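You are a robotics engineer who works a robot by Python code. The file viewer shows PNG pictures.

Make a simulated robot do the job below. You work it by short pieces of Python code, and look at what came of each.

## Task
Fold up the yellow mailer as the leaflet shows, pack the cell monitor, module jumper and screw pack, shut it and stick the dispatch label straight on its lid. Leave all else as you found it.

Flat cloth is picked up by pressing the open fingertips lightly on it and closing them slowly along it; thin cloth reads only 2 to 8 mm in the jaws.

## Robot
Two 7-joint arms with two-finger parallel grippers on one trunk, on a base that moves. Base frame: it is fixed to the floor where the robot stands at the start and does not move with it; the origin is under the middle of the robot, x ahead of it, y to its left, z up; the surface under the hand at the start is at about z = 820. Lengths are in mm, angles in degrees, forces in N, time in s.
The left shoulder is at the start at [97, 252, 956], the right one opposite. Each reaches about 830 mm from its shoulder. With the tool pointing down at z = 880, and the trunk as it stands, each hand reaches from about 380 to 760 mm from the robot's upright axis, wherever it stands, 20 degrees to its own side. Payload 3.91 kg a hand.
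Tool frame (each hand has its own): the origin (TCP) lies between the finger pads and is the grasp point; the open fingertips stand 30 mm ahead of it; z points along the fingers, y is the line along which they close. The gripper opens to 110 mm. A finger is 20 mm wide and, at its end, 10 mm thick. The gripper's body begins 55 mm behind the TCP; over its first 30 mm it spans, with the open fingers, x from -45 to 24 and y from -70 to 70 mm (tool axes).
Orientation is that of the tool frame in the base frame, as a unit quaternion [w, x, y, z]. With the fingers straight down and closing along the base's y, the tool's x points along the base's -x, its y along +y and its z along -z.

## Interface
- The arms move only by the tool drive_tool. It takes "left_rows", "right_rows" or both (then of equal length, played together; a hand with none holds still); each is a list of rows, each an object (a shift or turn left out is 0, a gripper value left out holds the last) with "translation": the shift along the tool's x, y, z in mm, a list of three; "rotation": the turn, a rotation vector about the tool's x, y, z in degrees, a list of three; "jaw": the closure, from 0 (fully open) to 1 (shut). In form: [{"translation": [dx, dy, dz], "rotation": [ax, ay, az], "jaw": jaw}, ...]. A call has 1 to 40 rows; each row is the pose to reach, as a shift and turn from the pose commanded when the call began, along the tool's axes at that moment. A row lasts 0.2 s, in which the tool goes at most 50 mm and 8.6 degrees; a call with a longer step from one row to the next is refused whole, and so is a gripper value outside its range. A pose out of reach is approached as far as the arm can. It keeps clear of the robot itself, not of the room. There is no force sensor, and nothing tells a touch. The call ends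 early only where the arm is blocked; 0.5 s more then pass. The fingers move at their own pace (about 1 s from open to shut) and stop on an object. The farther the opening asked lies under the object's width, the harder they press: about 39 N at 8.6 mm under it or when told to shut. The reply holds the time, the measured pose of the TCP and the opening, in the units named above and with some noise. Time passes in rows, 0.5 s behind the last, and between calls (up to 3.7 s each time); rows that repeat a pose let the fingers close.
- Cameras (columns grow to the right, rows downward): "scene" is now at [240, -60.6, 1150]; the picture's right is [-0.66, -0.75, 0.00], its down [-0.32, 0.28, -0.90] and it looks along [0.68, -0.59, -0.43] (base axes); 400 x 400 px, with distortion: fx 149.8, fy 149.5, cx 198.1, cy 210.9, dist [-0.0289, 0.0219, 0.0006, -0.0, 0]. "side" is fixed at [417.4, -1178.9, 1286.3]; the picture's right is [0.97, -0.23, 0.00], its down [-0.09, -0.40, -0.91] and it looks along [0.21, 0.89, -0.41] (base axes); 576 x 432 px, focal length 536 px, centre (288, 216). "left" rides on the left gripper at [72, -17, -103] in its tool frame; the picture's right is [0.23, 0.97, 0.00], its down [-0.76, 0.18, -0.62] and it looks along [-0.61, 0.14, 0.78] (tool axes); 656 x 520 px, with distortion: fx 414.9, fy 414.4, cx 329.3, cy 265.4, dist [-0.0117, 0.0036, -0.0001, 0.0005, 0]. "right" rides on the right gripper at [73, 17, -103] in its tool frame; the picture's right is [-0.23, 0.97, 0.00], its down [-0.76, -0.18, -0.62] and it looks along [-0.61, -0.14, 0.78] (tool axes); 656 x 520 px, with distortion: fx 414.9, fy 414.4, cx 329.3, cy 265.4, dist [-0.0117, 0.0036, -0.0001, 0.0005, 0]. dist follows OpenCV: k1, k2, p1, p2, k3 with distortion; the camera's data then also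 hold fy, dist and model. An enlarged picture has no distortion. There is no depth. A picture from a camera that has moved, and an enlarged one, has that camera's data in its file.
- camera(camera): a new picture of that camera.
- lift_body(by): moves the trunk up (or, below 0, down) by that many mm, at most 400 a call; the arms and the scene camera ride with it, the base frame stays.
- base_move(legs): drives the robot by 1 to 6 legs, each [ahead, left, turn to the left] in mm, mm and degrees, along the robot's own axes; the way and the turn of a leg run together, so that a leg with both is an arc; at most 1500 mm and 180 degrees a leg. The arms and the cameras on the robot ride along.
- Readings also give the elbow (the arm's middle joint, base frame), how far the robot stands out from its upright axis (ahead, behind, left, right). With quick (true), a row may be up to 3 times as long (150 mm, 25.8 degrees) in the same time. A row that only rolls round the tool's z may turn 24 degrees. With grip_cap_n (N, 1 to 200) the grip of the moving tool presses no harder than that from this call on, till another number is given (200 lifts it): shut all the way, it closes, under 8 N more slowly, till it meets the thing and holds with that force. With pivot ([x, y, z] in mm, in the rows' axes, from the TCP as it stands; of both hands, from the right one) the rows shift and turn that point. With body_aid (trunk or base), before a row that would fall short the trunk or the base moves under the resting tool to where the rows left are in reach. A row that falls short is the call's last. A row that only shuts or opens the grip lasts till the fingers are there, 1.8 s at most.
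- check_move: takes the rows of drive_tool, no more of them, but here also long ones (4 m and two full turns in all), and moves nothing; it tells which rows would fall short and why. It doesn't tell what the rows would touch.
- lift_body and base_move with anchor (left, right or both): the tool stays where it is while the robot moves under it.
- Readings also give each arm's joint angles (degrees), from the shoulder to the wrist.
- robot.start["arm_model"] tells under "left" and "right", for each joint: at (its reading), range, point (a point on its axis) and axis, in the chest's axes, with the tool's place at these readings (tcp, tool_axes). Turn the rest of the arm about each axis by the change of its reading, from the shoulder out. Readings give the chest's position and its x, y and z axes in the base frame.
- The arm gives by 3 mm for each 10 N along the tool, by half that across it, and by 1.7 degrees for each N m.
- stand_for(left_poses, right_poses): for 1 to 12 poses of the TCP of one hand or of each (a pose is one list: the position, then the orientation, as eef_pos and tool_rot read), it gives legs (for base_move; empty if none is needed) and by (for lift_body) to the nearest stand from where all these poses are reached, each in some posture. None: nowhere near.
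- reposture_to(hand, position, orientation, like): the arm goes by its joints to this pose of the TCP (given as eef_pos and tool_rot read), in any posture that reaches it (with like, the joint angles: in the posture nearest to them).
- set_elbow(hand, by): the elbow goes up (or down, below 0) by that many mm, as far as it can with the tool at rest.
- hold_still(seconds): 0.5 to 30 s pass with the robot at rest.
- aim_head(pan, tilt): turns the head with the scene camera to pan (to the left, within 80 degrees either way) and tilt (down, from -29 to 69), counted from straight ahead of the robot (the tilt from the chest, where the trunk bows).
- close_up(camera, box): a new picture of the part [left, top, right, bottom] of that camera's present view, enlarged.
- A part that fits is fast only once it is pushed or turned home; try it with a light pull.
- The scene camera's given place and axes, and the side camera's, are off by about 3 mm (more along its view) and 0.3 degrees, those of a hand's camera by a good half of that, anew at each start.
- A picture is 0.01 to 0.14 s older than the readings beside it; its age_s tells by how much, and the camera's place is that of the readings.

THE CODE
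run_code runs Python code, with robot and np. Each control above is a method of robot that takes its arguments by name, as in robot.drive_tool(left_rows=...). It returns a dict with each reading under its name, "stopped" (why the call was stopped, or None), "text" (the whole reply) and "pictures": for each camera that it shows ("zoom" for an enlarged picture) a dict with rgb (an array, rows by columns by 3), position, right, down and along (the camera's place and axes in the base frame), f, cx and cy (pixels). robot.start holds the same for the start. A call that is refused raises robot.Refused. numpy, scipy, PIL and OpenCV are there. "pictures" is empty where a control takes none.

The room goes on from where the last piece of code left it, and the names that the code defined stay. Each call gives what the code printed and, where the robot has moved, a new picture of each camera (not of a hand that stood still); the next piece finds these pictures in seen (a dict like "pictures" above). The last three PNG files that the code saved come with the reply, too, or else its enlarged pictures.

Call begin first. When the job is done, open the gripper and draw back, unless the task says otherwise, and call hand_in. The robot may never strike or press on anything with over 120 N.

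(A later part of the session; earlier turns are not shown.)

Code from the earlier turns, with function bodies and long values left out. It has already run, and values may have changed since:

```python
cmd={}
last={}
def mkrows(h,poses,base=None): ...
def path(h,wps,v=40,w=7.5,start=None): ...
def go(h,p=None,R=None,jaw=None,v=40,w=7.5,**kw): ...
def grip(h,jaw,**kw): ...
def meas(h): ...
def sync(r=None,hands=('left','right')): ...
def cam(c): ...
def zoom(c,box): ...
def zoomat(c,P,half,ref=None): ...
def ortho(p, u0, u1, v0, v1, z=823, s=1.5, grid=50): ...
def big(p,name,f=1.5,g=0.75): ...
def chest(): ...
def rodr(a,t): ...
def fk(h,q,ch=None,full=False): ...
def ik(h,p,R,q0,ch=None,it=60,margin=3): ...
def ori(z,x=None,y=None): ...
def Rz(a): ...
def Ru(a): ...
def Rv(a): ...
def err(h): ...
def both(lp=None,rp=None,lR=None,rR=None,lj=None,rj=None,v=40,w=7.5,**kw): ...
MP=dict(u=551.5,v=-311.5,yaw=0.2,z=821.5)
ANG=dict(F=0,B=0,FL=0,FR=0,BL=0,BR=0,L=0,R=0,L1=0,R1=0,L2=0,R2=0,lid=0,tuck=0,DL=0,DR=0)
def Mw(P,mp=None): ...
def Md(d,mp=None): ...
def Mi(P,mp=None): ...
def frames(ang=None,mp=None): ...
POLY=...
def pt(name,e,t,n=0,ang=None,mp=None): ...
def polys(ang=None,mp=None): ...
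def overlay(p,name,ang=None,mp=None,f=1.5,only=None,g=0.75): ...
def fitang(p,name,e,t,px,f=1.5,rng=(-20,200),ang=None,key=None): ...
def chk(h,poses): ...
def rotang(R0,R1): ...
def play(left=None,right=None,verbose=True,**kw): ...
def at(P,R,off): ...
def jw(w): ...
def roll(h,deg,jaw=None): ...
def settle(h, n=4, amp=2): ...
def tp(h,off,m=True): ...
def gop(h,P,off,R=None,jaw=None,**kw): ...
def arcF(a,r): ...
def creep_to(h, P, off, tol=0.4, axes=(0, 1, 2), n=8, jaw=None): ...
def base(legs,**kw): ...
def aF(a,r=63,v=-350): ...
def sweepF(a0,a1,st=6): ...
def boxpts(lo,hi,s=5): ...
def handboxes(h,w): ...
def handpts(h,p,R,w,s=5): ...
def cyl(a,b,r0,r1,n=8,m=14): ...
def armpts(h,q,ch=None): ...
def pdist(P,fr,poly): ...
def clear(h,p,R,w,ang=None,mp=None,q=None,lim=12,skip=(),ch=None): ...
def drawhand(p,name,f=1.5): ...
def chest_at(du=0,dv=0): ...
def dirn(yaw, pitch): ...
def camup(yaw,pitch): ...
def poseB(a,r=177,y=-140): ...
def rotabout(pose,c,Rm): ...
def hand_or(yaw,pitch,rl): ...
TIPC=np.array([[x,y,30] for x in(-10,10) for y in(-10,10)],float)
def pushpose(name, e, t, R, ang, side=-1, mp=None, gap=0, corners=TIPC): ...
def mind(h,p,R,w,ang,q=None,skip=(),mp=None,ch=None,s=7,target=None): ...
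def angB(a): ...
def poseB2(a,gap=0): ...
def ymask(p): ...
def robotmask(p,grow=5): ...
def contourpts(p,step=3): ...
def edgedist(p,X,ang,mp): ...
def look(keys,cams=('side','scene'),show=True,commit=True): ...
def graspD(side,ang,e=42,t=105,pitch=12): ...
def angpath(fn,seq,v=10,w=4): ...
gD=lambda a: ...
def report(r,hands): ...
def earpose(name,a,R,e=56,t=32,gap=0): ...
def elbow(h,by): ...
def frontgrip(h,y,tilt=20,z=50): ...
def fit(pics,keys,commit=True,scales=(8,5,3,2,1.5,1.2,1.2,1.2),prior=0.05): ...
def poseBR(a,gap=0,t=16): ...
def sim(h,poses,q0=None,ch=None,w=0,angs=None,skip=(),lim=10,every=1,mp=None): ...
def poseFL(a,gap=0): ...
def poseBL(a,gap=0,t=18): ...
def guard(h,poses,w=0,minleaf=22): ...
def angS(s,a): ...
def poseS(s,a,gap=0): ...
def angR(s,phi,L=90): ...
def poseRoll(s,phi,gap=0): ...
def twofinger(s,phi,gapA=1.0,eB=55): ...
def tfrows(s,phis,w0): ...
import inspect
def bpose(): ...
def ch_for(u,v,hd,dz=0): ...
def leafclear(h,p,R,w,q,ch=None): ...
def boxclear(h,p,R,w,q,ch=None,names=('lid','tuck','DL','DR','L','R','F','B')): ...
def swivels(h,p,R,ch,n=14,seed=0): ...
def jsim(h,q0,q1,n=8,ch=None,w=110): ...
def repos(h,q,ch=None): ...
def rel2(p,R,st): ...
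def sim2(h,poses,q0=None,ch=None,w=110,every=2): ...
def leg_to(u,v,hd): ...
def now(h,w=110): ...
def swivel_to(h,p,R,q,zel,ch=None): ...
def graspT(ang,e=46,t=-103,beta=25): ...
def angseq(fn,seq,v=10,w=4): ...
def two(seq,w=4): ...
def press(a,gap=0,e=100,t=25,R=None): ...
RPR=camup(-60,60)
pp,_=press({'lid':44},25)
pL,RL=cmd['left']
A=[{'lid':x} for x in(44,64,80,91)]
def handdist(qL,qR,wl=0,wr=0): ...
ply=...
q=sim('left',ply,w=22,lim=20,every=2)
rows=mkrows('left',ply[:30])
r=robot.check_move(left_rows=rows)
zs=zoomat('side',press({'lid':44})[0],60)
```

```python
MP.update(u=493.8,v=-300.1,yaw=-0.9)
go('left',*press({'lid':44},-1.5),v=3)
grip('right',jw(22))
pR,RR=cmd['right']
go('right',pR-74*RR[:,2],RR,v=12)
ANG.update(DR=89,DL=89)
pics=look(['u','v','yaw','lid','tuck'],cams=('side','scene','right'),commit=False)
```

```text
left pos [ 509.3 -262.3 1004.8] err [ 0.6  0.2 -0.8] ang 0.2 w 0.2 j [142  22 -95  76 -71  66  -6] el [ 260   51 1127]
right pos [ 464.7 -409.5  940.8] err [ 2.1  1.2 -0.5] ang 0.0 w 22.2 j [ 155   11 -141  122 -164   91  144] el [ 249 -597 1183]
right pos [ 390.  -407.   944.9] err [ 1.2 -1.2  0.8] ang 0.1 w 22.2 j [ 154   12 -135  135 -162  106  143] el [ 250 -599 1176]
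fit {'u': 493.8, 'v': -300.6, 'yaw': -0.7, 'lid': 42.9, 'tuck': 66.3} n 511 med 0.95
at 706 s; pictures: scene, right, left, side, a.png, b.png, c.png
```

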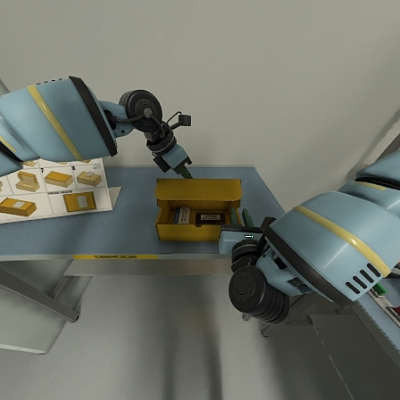

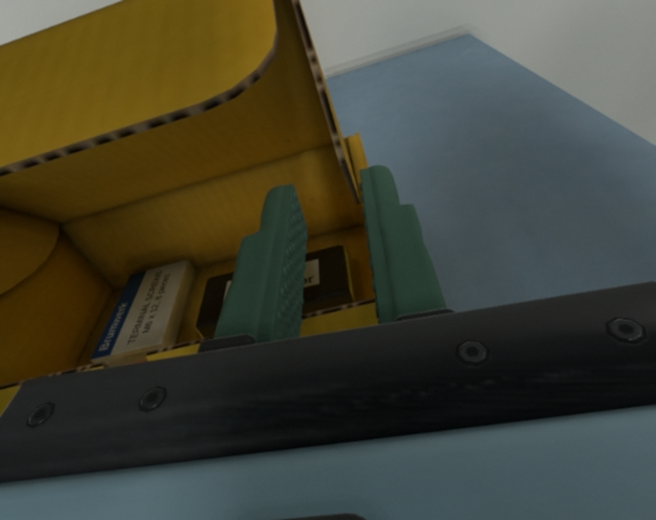

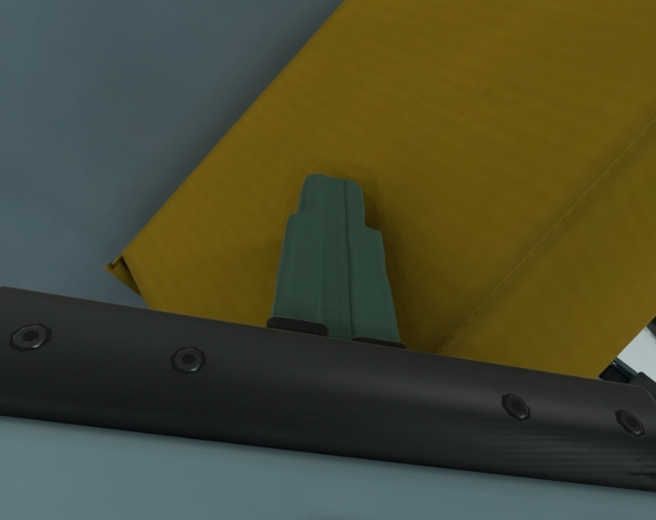

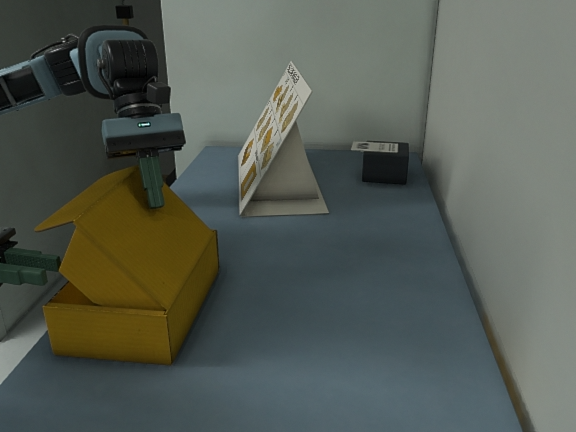

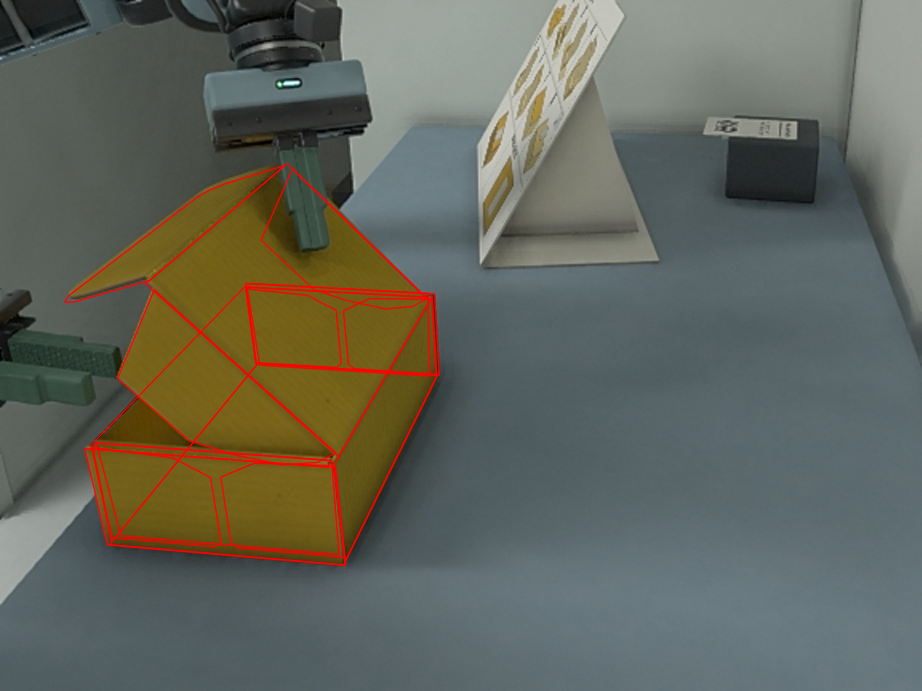

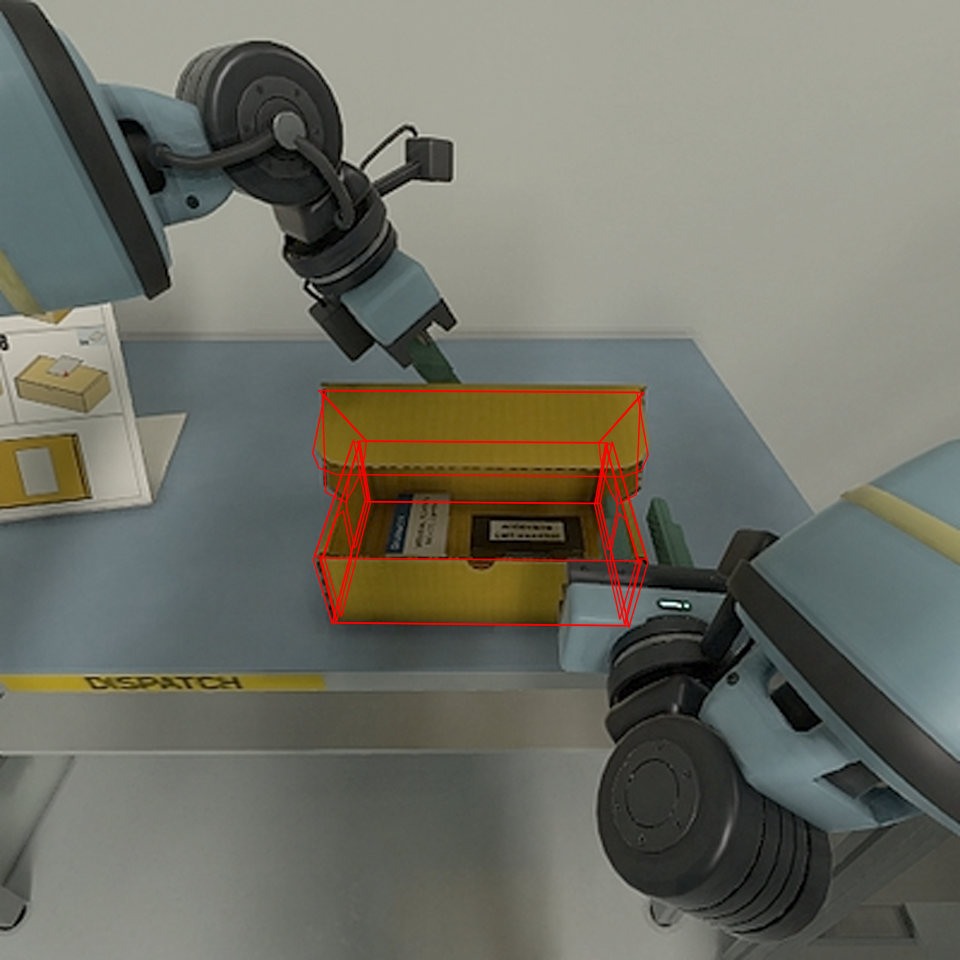

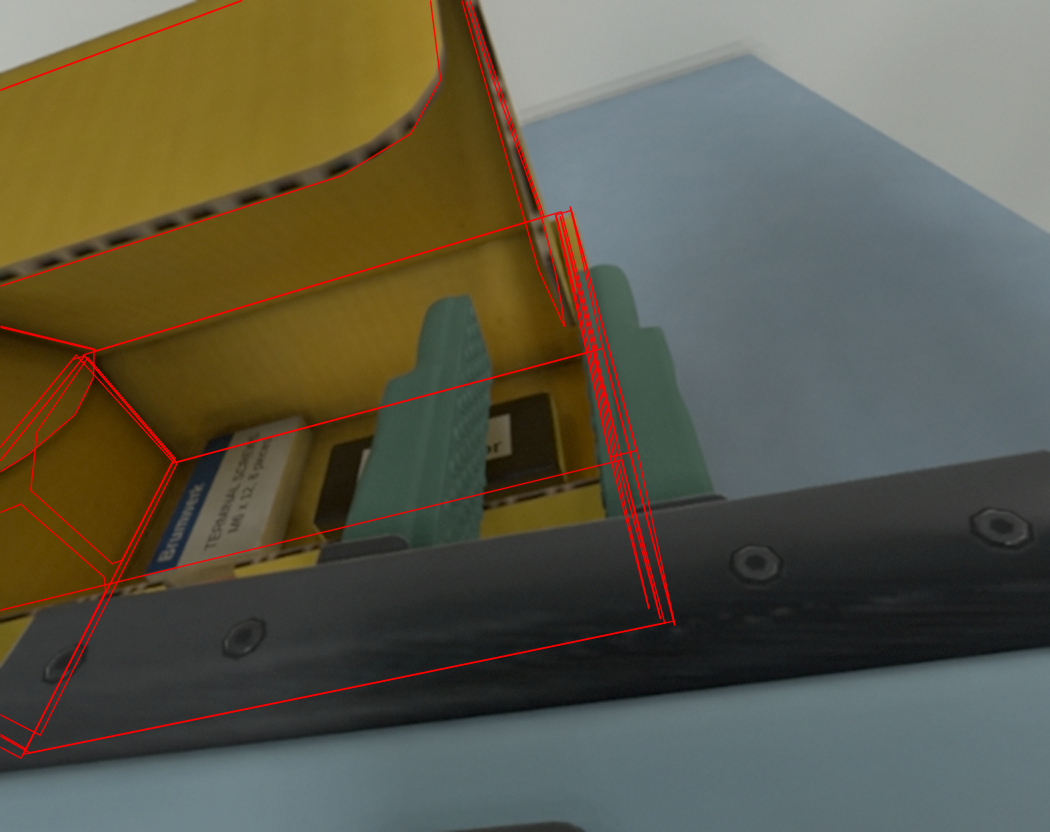

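```python
MP.update(u=493.6,v=-300.3,yaw=-0.8); ANG.update(lid=43,tuck=66)
RTK=camup(22,35)
def tuckp(a,gap=0,e=44,t=0): return pushpose('tuck',e,t,RTK,a,-1,gap=gap),RTK
pR,RR=cmd['right']
aS={'lid':60,'tuck':66}
pt0,_=tuckp(aS,30); print(pt0)
plr=path('right',[(pR+[-2,-60,0],camup(1,14)),(np.array([380,-490,985.]),camup(8,38)),(np.array([335,-420,1020.]),camup(22,42))],v=25,w=6)
q=sim('right',plr,w=22,lim=20,every=2)
q=sim('right',path('right',[tuckp(aS,30),tuckp(aS,0)],start=plr[-1][:2]),q,w=0,lim=20,angs=[aS]*20)
seq=[aS,{'lid':60,'tuck':104},{'lid':69,'tuck':103.5}]
pl,A=angseq(tuckp,seq); q=sim('right',pl,q,w=0,angs=A,every=3,lim=20)
qL,_=ik('left',*press({'lid':69}),last['left_joint angles']); print(handdist(qL,q))
print(robot.check_move(right_rows=mkrows('right',plr))['text'][:300])
```

```text
[ 357.8 -307.9 1000.4]
0 [ 388. -426.  944.] e0 [ 160   14 -140  138 -161   98  145] el [ 234 -611 1204] ['f-/DR 14'] 
1 [ 387. -446.  944.] e1 [ 165   16 -144  141 -161   90  146] el [ 215 -627 1225] ['f-/DR 17'] 
2 [ 387. -466.  944.] e8 [ 166   23 -144  141 -161   83  139] el [ 201 -665 1225] [] 
3 [ 385. -471.  952.] e9 [ 167   31 -140  141 -158   76  129] el [ 185 -707 1215] [] 
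4 [ 384. -476.  960.] e7 [ 167   38 -135  141 -151   71  118] el [ 169 -741 1203] [] 
5 [ 383. -480.  969.] e2 [ 167   44 -130  141 -143   67  109] el [ 153 -766 1191] [] 
6 [ 381. -485.  977.] e0 [ 167   48 -126  140 -134   65   99] el [ 141 -783 1181] [] 
8 [ 369. -472.  994.] e0 [ 167   50 -119  138 -121   63   87] el [ 134 -790 1180] [] 
10 [ 346. -438. 1011.] e0 [ 167   48 -112  138 -113   62   82] el [ 140 -779 1189] [] 
11 [ 335. -420. 1020.] e0 [ 167   46 -109  138 -109   61   79] el [ 144 -772 1195] [] 
0 [ 343. -383. 1013.] e0 [ 165   39 -109  136 -115   62   87] el [ 172 -736 1204] [] 
1 [ 350. -345. 1007.] e0 [ 162   31 -108  133 -120   63   94] el [ 196 -698 1209] [] 
2 [ 358. -308. 1000.] e0 [ 160   24 -108  130 -125   65   99] el [ 216 -659 1208] [] 
3 [ 375. -308.  976.] e0 [ 156   23 -110  128 -130   64  100] el [ 228 -656 1191] ['f+/tuck 0', 'f-/tuck 2'] 
0 [ 377. -308.  973.] e0 [ 156   23 -111  128 -130   64  100] el [ 229 -656 1189] ['f+/tuck -0', 'f-/tuck 2'] 
3 [ 383. -308.  965.] e0 [ 155   23 -111  127 -132   63  100] el [ 233 -655 1183] ['f+/tuck 0', 'f-/tuck 3'] 
6 [ 390. -308.  960.] e0 [ 154   23 -112  126 -133   63  100] el [ 235 -655 1179] ['f+/tuck -0', 'f-/tuck 3'] 
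9 [ 395. -308.  956.] e0 [ 153   23 -112  125 -134   62   99] el [ 237 -654 1176] ['f+/tuck 0', 'f-/tuck 4'] 
12 [ 389. -308.  931.] e0 [ 150   22 -114  126 -138   64  103] el [ 246 -651 1161] ['f+/F 5', 'f+/tuck 0', 'f-/F 7', 'f-/tuck 4'] 
64.0
every row is in reach
at 706 s; pictures: scene, side
```

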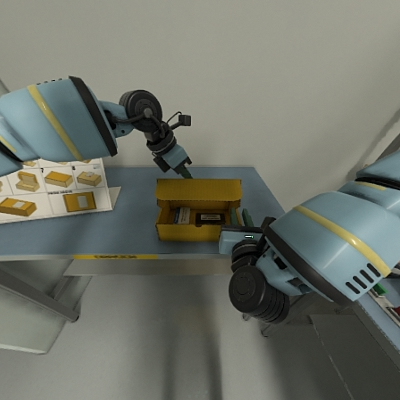

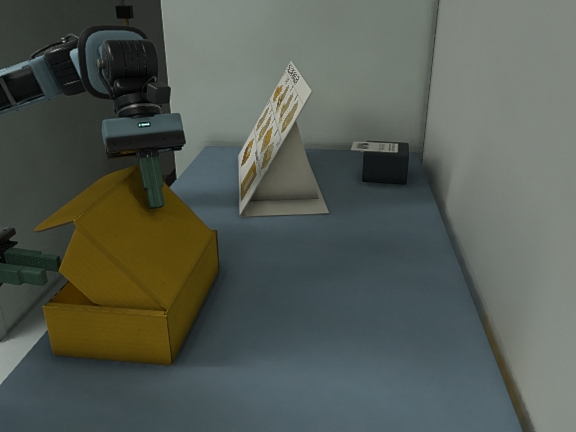

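```python
play(right=plr[:8]); 
A=[{'lid':x} for x in np.arange(45,60.1,1.5)]
play(left=[press(a,-2.5)+(None,) for a in A]); ANG.update(lid=60)
pics=look(['u','v','yaw','lid','tuck'],cams=('side','scene'),commit=False)
```

```text
right pos [ 381.4 -489.7  985.2] err [1.4 0.3 0.2] ang 0.2 w 22.2 j [ 169   50 -125  137 -125   61   91] el [ 130 -790 1189]
left pos [ 487.  -261.9  984.3] err [0.1 0.4 0.9] ang 0.1 w 0.2 j [141  25 -96  84 -74  63  -1] el [ 255   67 1120]
fit {'u': 491.0, 'v': -299.1, 'yaw': -0.7, 'lid': 58.5, 'tuck': 64.1} n 260 med 0.50
at 710 s; pictures: scene, right, left, side, a.png, b.png
```

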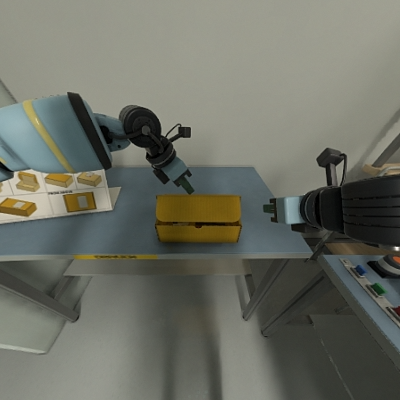

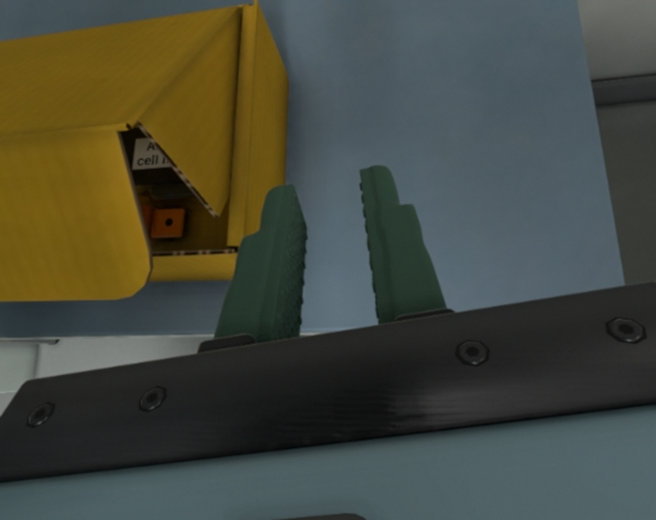

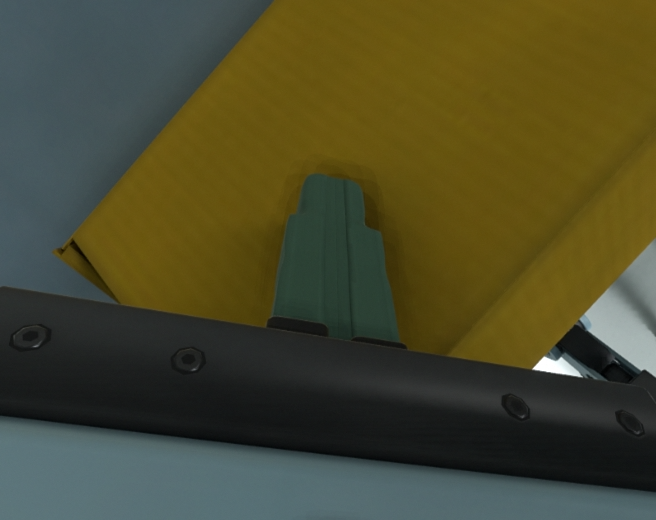

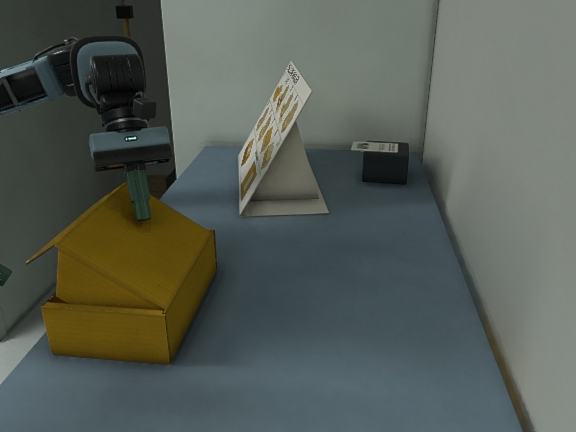

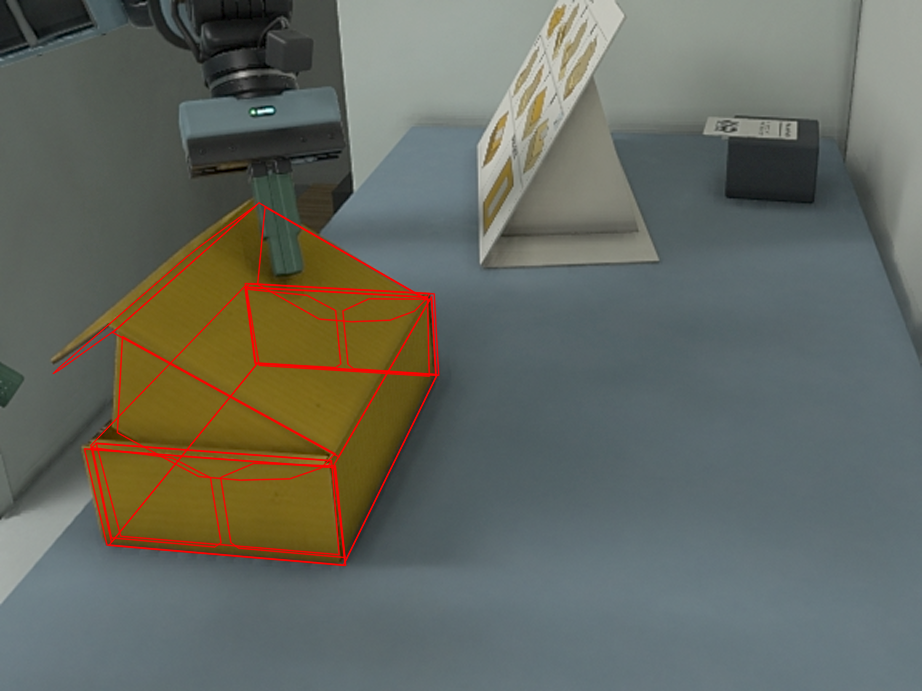

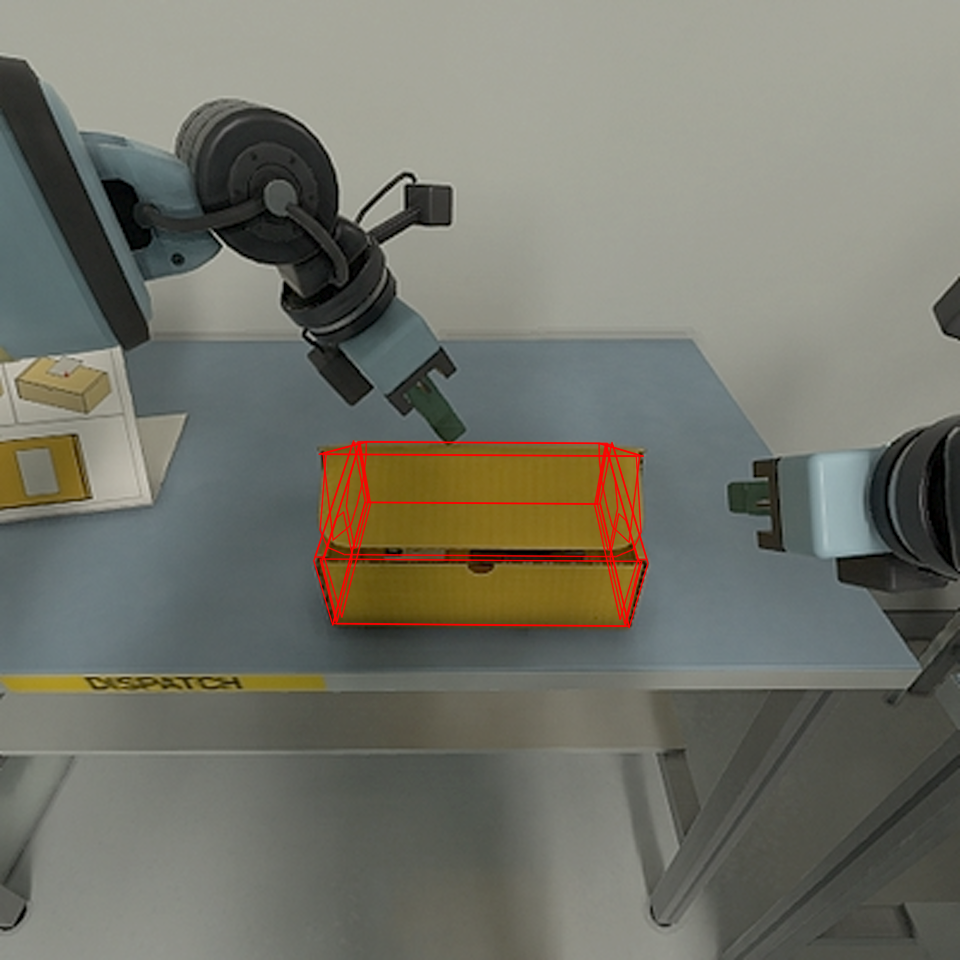

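```python
MP.update(u=491.2,v=-299.6,yaw=-0.7); ANG.update(lid=58.5,tuck=64.5)
aS={'lid':58.5,'tuck':64.5}
play(right=[(p,R,1) for p,R,_ in plr[8:]]+path('right',[tuckp(aS,30)],start=plr[-1][:2]))
settle('right')
go('right',*tuckp(aS,4),v=8)
pl,A=angseq(tuckp,[aS,{'lid':58.5,'tuck':90}],w=3); play(right=pl); ANG.update(A[-1])
pics=look(['u','v','yaw','lid','tuck'],cams=('side','scene','right'),commit=False)
```

```text
right pos [ 357.2 -305.9 1008.1] err [-0.5  1.6  0.9] ang 0.3 w 0.0 j [ 150   26  -97  129 -125   74   92] el [ 241 -669 1164]
right bias [ 0.6 -0.2 -0.2] [-0.1 -0.1  0. ]
right pos [ 372.4 -307.9  985.5] err [ 0.6 -0.3  0.2] ang 0.1 w 0.0 j [ 146   26  -99  128 -129   73   92] el [ 245 -669 1142]
right pos [ 385.2 -306.   965.2] err [-2.5  1.8  0.6] ang 0.4 w 0.0 j [ 144   26 -101  126 -134   71   92] el [ 253 -668 1130]
fit {'u': 492.1, 'v': -298.2, 'yaw': -0.5, 'lid': 60.9, 'tuck': 85.0} n 299 med 0.60
at 718 s; pictures: scene, right, side, a.png, b.png, c.png
```

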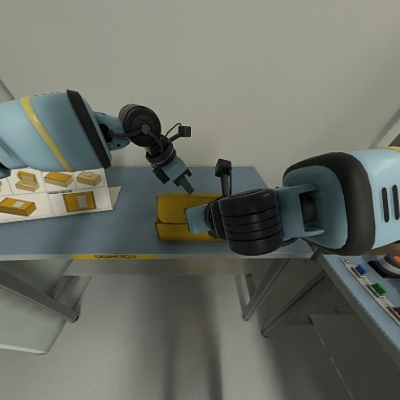

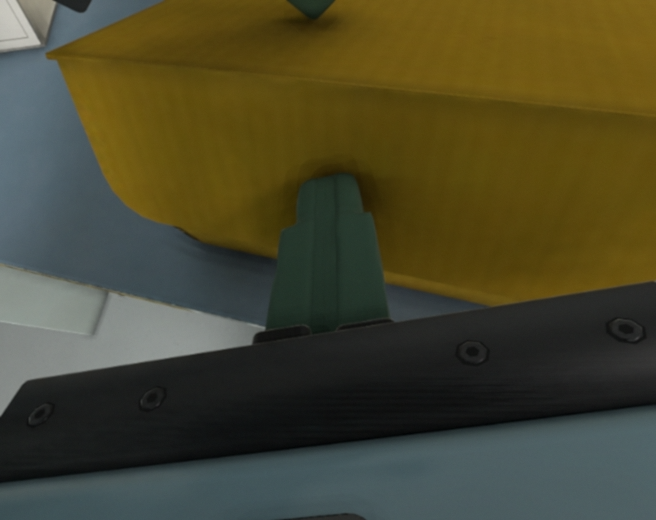

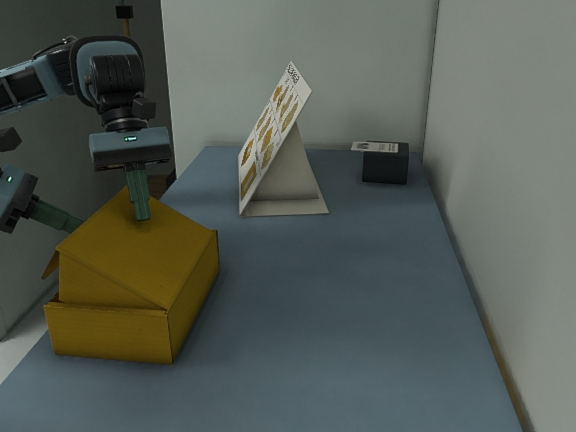

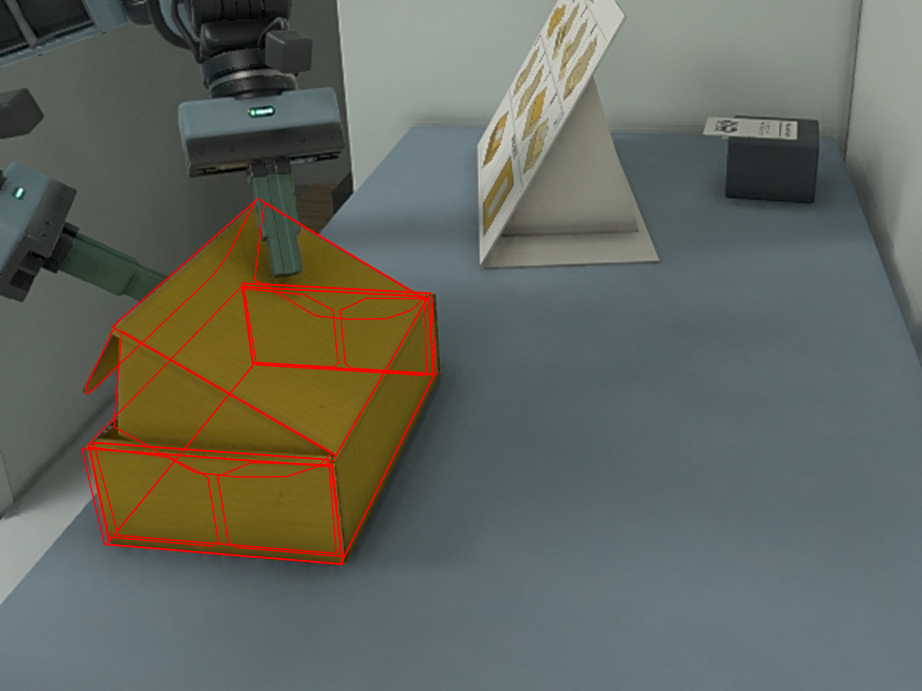

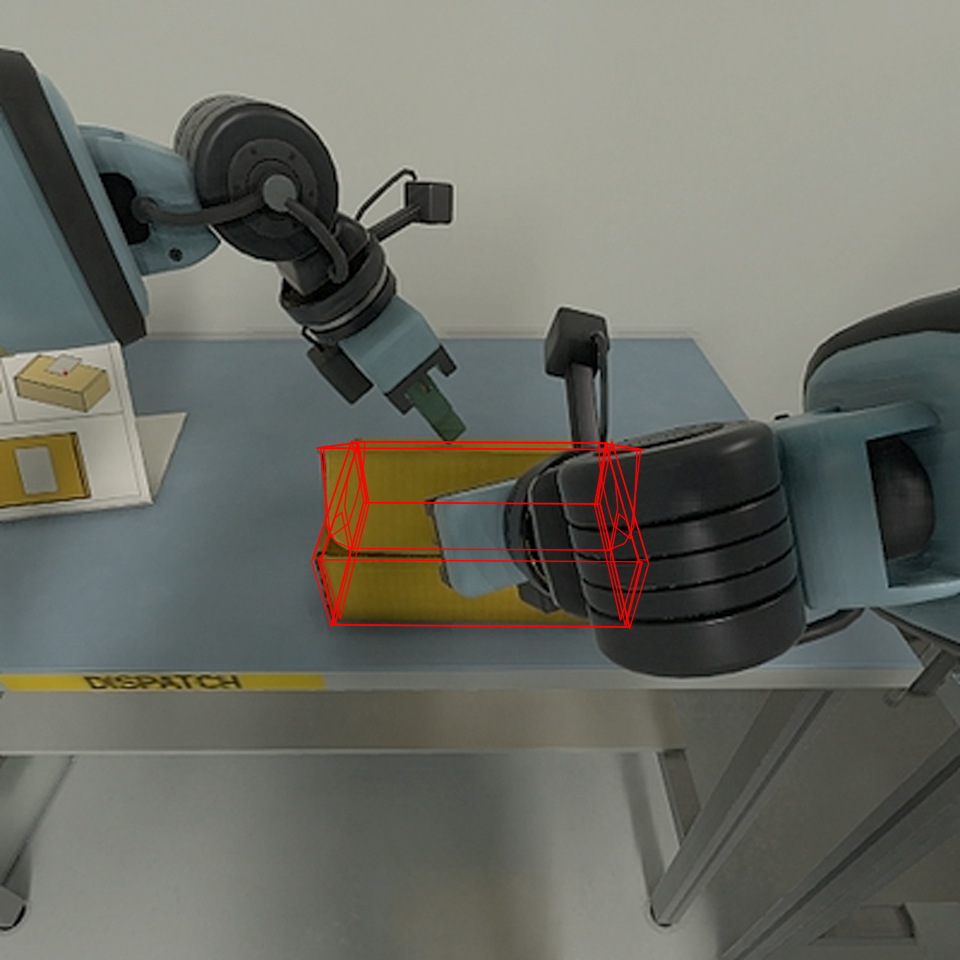

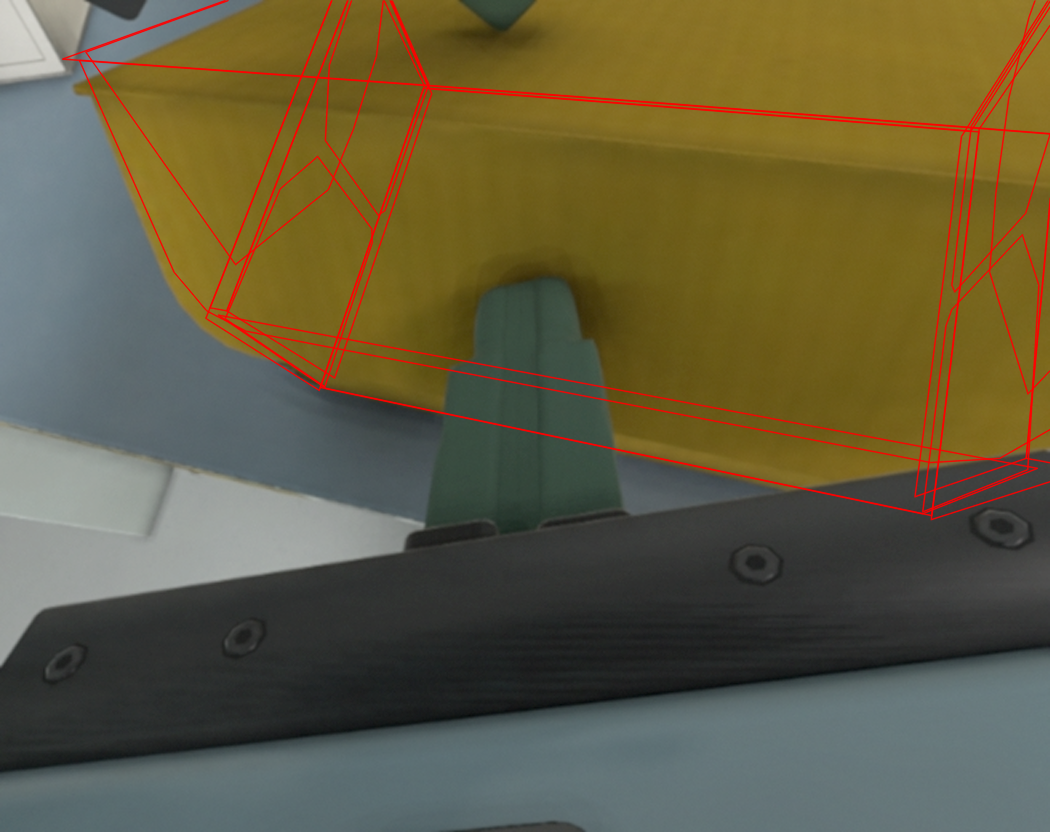

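```python
ANG.update(lid=60.5,tuck=85); MP.update(u=494)
pics=look(['u','v','yaw','lid','tuck'],cams=('side','scene'),show=False)
zs=zoomat('side',Mw([-60,-110,100]),60); overlay(zs,'a.png',f=1.8); big(zs,'b.png',1.8)
for h,nm in(('left','lid'),('right','tuck')):
    p,R=meas(h); o,E,T_,N=frames()[nm]; C=TIPC@R.T+p-o; i=np.argmax(C@N); print(h,'tip corner e,t,n',C[i]@E,C[i]@T_,C[i]@N)
print('tuck tip',Mi(pt('tuck',72,0)),'wall top',Mi(pt('F',78,0)))
```

```text
fit {'u': 494.7, 'v': -298.9, 'yaw': -1.1, 'lid': 60.3, 'tuck': 85.3} n 193 med 0.54
left tip corner e,t,n 110.36472815078693 26.2743873311071 0.6346719598402557
right tip corner e,t,n 49.8124059636699 -10.923992369988417 -4.802241321897056
tuck tip [-96.8   0.   97.2] wall top [-81.1  -0.   78. ]
at 718 s; pictures: a.png, b.png
```

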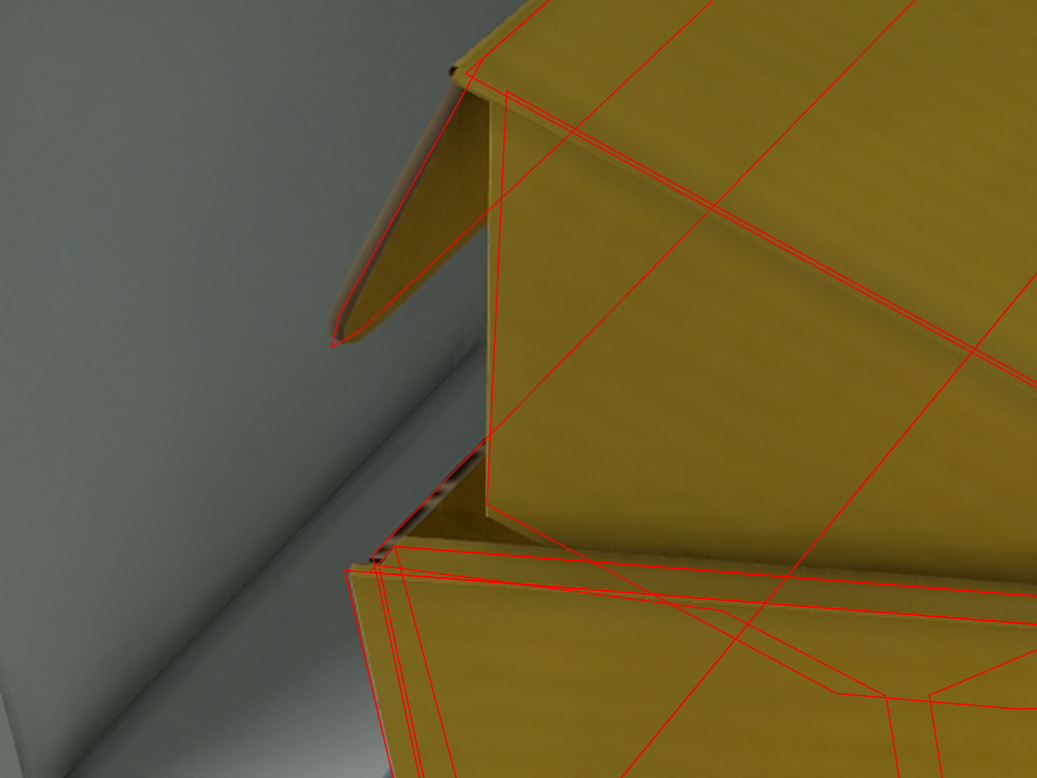

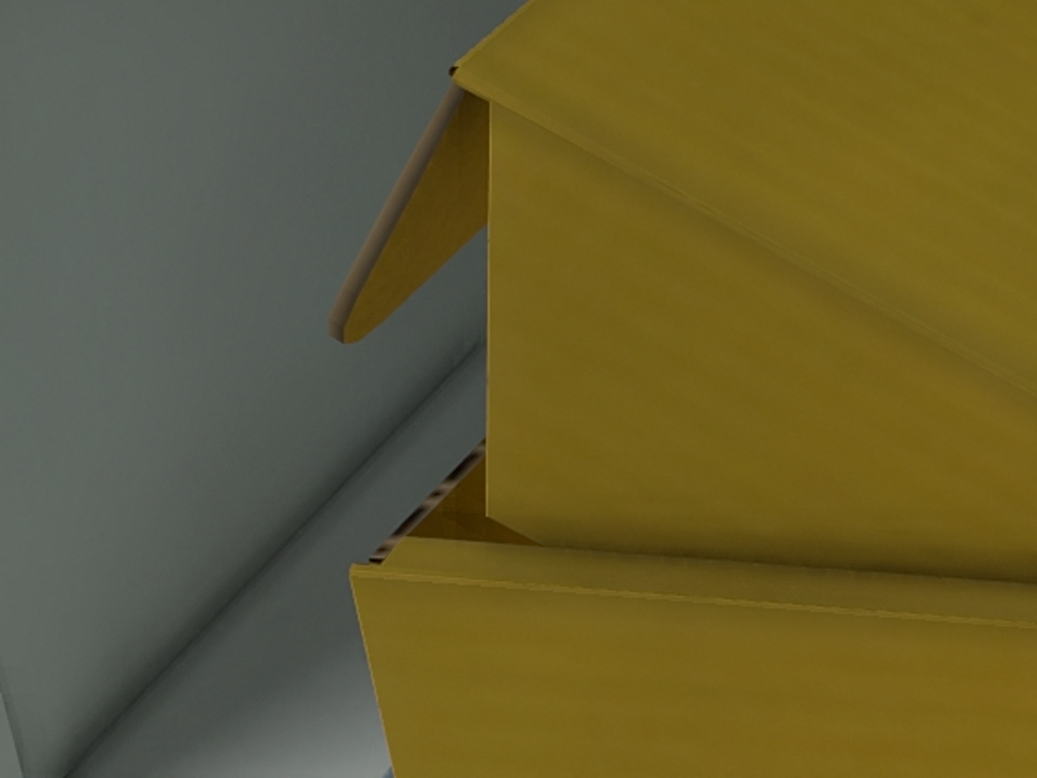

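```python
src=inspect.getsource(frames).replace("o+159*e","o+LIDL*e"); LIDL=161.0; exec(src)
POLY['lid']=[(0,-114.5),(161,-114.5),(161,114.5),(0,114.5)]
POLY['DL']=POLY['DR']=[(0,3),(15,6),(35,20),(55,47),(69,72),(69,132),(0,155)]
def chk2(tag=True):
    pics=[zoomat('side',Mw([0,0,90]),230),zoomat('side',Mw([-60,-110,100]),60),zoomat('scene',Mw([0,0,90]),125)]
    fit(pics,['u','v','yaw','lid','tuck']); overlay(pics[1],'a.png',f=1.8); big(pics[1],'b.png',1.8)
    for h,nm in(('left','lid'),('right','tuck')):
        p,R=meas(h); o,E,T_,N=frames()[nm]; C=TIPC@R.T+p-o; i=np.argmax(C@N); print(h,'tip corner e,t,n',np.round([C[i]@E,C[i]@T_,C[i]@N],1))
    print('tuck tip',Mi(pt('tuck',72,0)),'wall top',Mi(pt('F',78,0))); return pics
go('right',cmd['right'][0]+12*dirn(0,20),v=3)
ANG['tuck']=98
pics=chk2()
```

```text
right pos [ 398.4 -308.   960.6] err [-0.5 -0.2  0.1] ang 0.2 w 0.0 j [ 143   26 -102  124 -134   69   91] el [ 253 -670 1131]
fit {'u': 502.0, 'v': -298.9, 'yaw': -1.5, 'lid': 61.0, 'tuck': 95.2} n 351 med 1.37
left tip corner e,t,n [116.5  26.2   2.2]
right tip corner e,t,n [28.7 -8.9 -1.3]
tuck tip [-87.9   0.   89.9] wall top [-81.1   0.   78. ]
at 719 s; pictures: scene, right, side, a.png, b.png
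```

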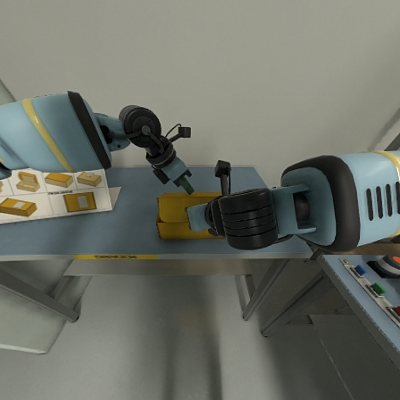

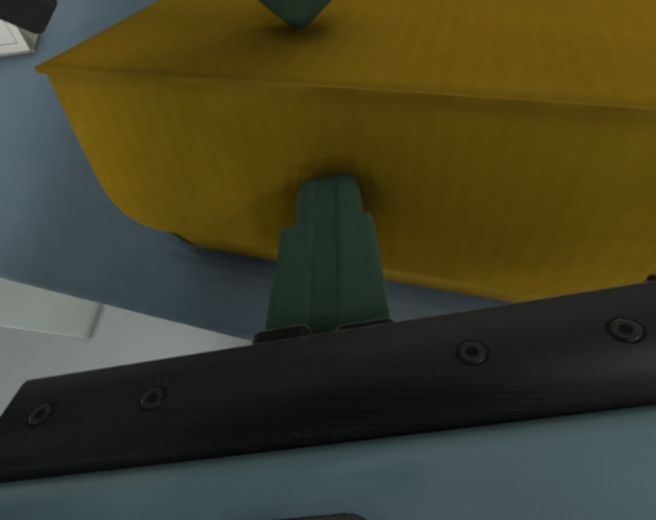

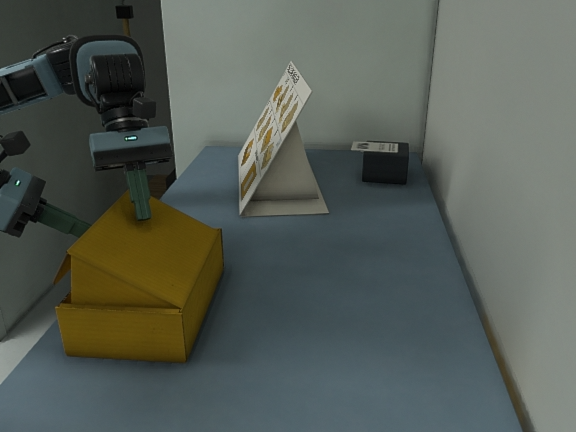

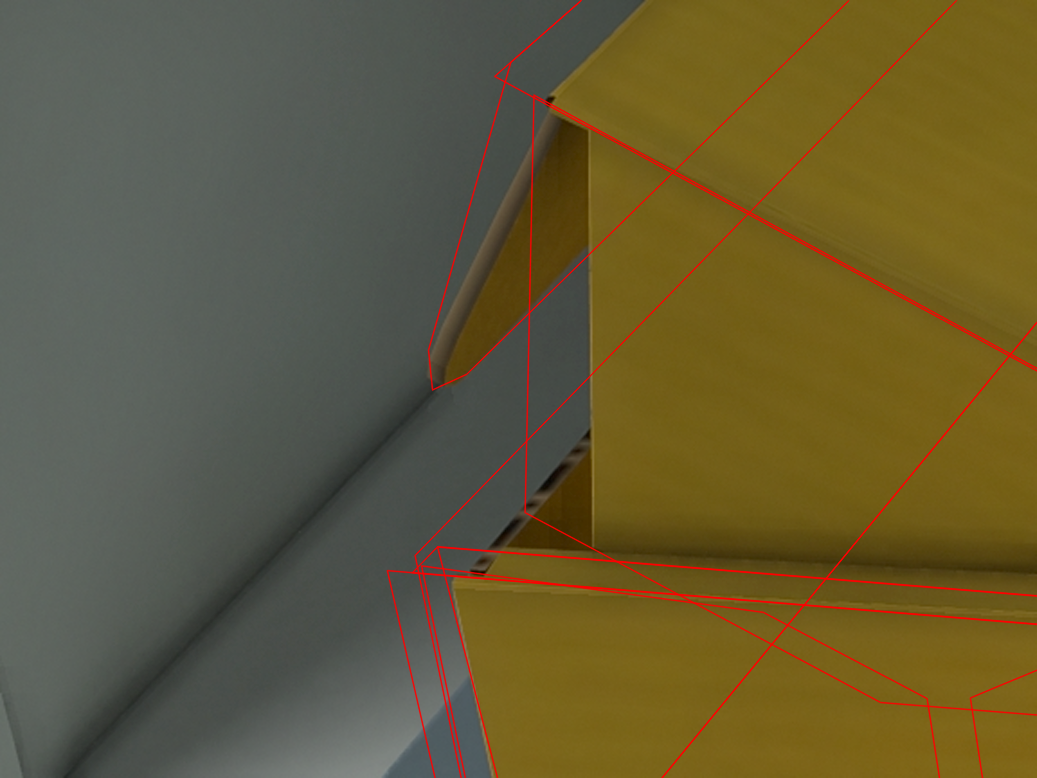

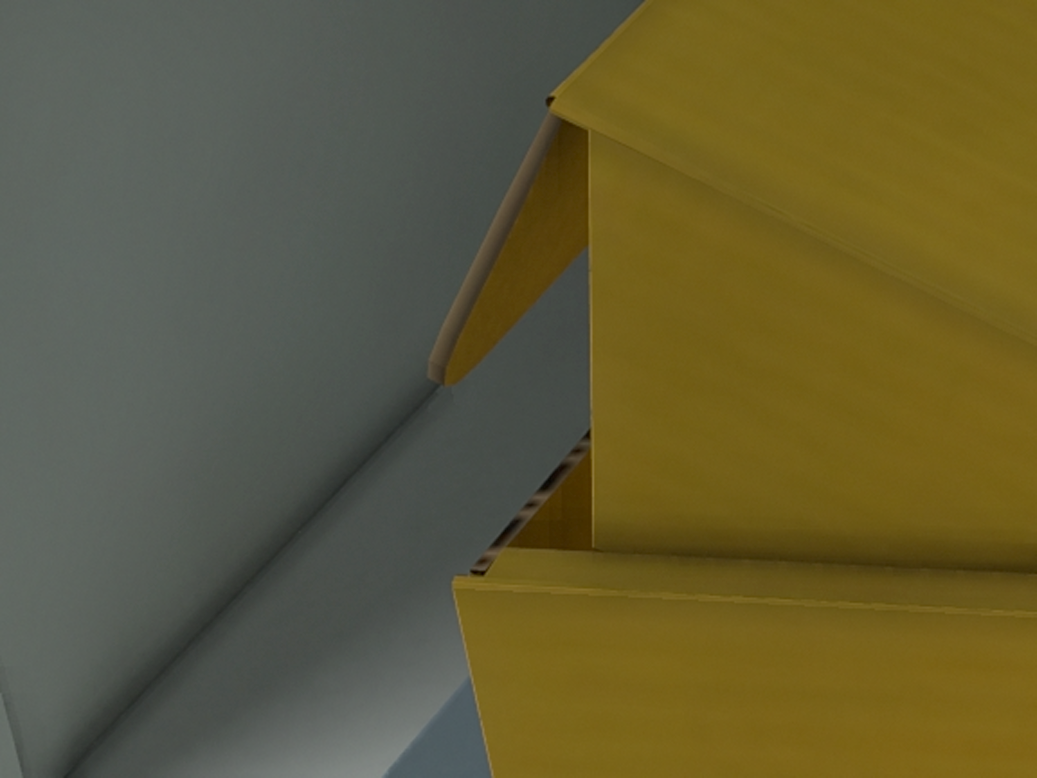

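```python
MP.update(u=506,yaw=1.5); ANG.update(lid=62,tuck=87)
pics=[zoomat('side',Mw([0,0,90]),230),zoomat('scene',Mw([0,0,90]),125),cam('left')]
fit(pics,['u','v','yaw','lid','tuck']); fit(pics,['u','v','yaw','lid','tuck'])
overlay(pics[0],'a.png',f=1.8); overlay(pics[2],'b.png',f=1.4)
for h,nm in(('left','lid'),('right','tuck')):
    p,R=meas(h); o,E,T_,N=frames()[nm]; C=TIPC@R.T+p-o; print(h,np.round(np.c_[C@E,C@T_,C@N],1))
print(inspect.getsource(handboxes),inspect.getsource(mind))
```

```text
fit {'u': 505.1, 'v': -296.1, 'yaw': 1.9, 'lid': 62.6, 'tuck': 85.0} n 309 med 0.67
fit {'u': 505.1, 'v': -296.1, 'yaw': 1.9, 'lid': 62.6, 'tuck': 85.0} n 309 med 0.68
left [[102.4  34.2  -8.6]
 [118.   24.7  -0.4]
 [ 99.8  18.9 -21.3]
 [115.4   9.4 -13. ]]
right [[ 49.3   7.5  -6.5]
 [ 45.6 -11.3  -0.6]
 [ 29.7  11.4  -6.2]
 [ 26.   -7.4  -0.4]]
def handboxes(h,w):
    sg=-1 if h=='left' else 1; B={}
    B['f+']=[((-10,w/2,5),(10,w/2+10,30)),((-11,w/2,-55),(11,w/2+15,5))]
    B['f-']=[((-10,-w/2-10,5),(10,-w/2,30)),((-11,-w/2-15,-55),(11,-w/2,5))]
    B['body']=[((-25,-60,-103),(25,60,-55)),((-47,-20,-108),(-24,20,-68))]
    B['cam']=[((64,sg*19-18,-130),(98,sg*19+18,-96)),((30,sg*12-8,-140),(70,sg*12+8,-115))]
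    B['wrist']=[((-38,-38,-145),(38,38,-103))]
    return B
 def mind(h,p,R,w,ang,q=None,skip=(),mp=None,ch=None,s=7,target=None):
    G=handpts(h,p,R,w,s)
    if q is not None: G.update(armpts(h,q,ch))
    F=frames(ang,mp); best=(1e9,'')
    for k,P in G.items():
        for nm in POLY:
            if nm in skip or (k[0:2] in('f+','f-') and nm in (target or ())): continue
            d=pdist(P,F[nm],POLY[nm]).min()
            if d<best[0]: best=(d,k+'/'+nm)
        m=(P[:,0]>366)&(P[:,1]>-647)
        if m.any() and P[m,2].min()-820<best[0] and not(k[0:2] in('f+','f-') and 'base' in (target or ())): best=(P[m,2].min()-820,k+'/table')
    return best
at 719 s; pictures: a.png, b.png
```

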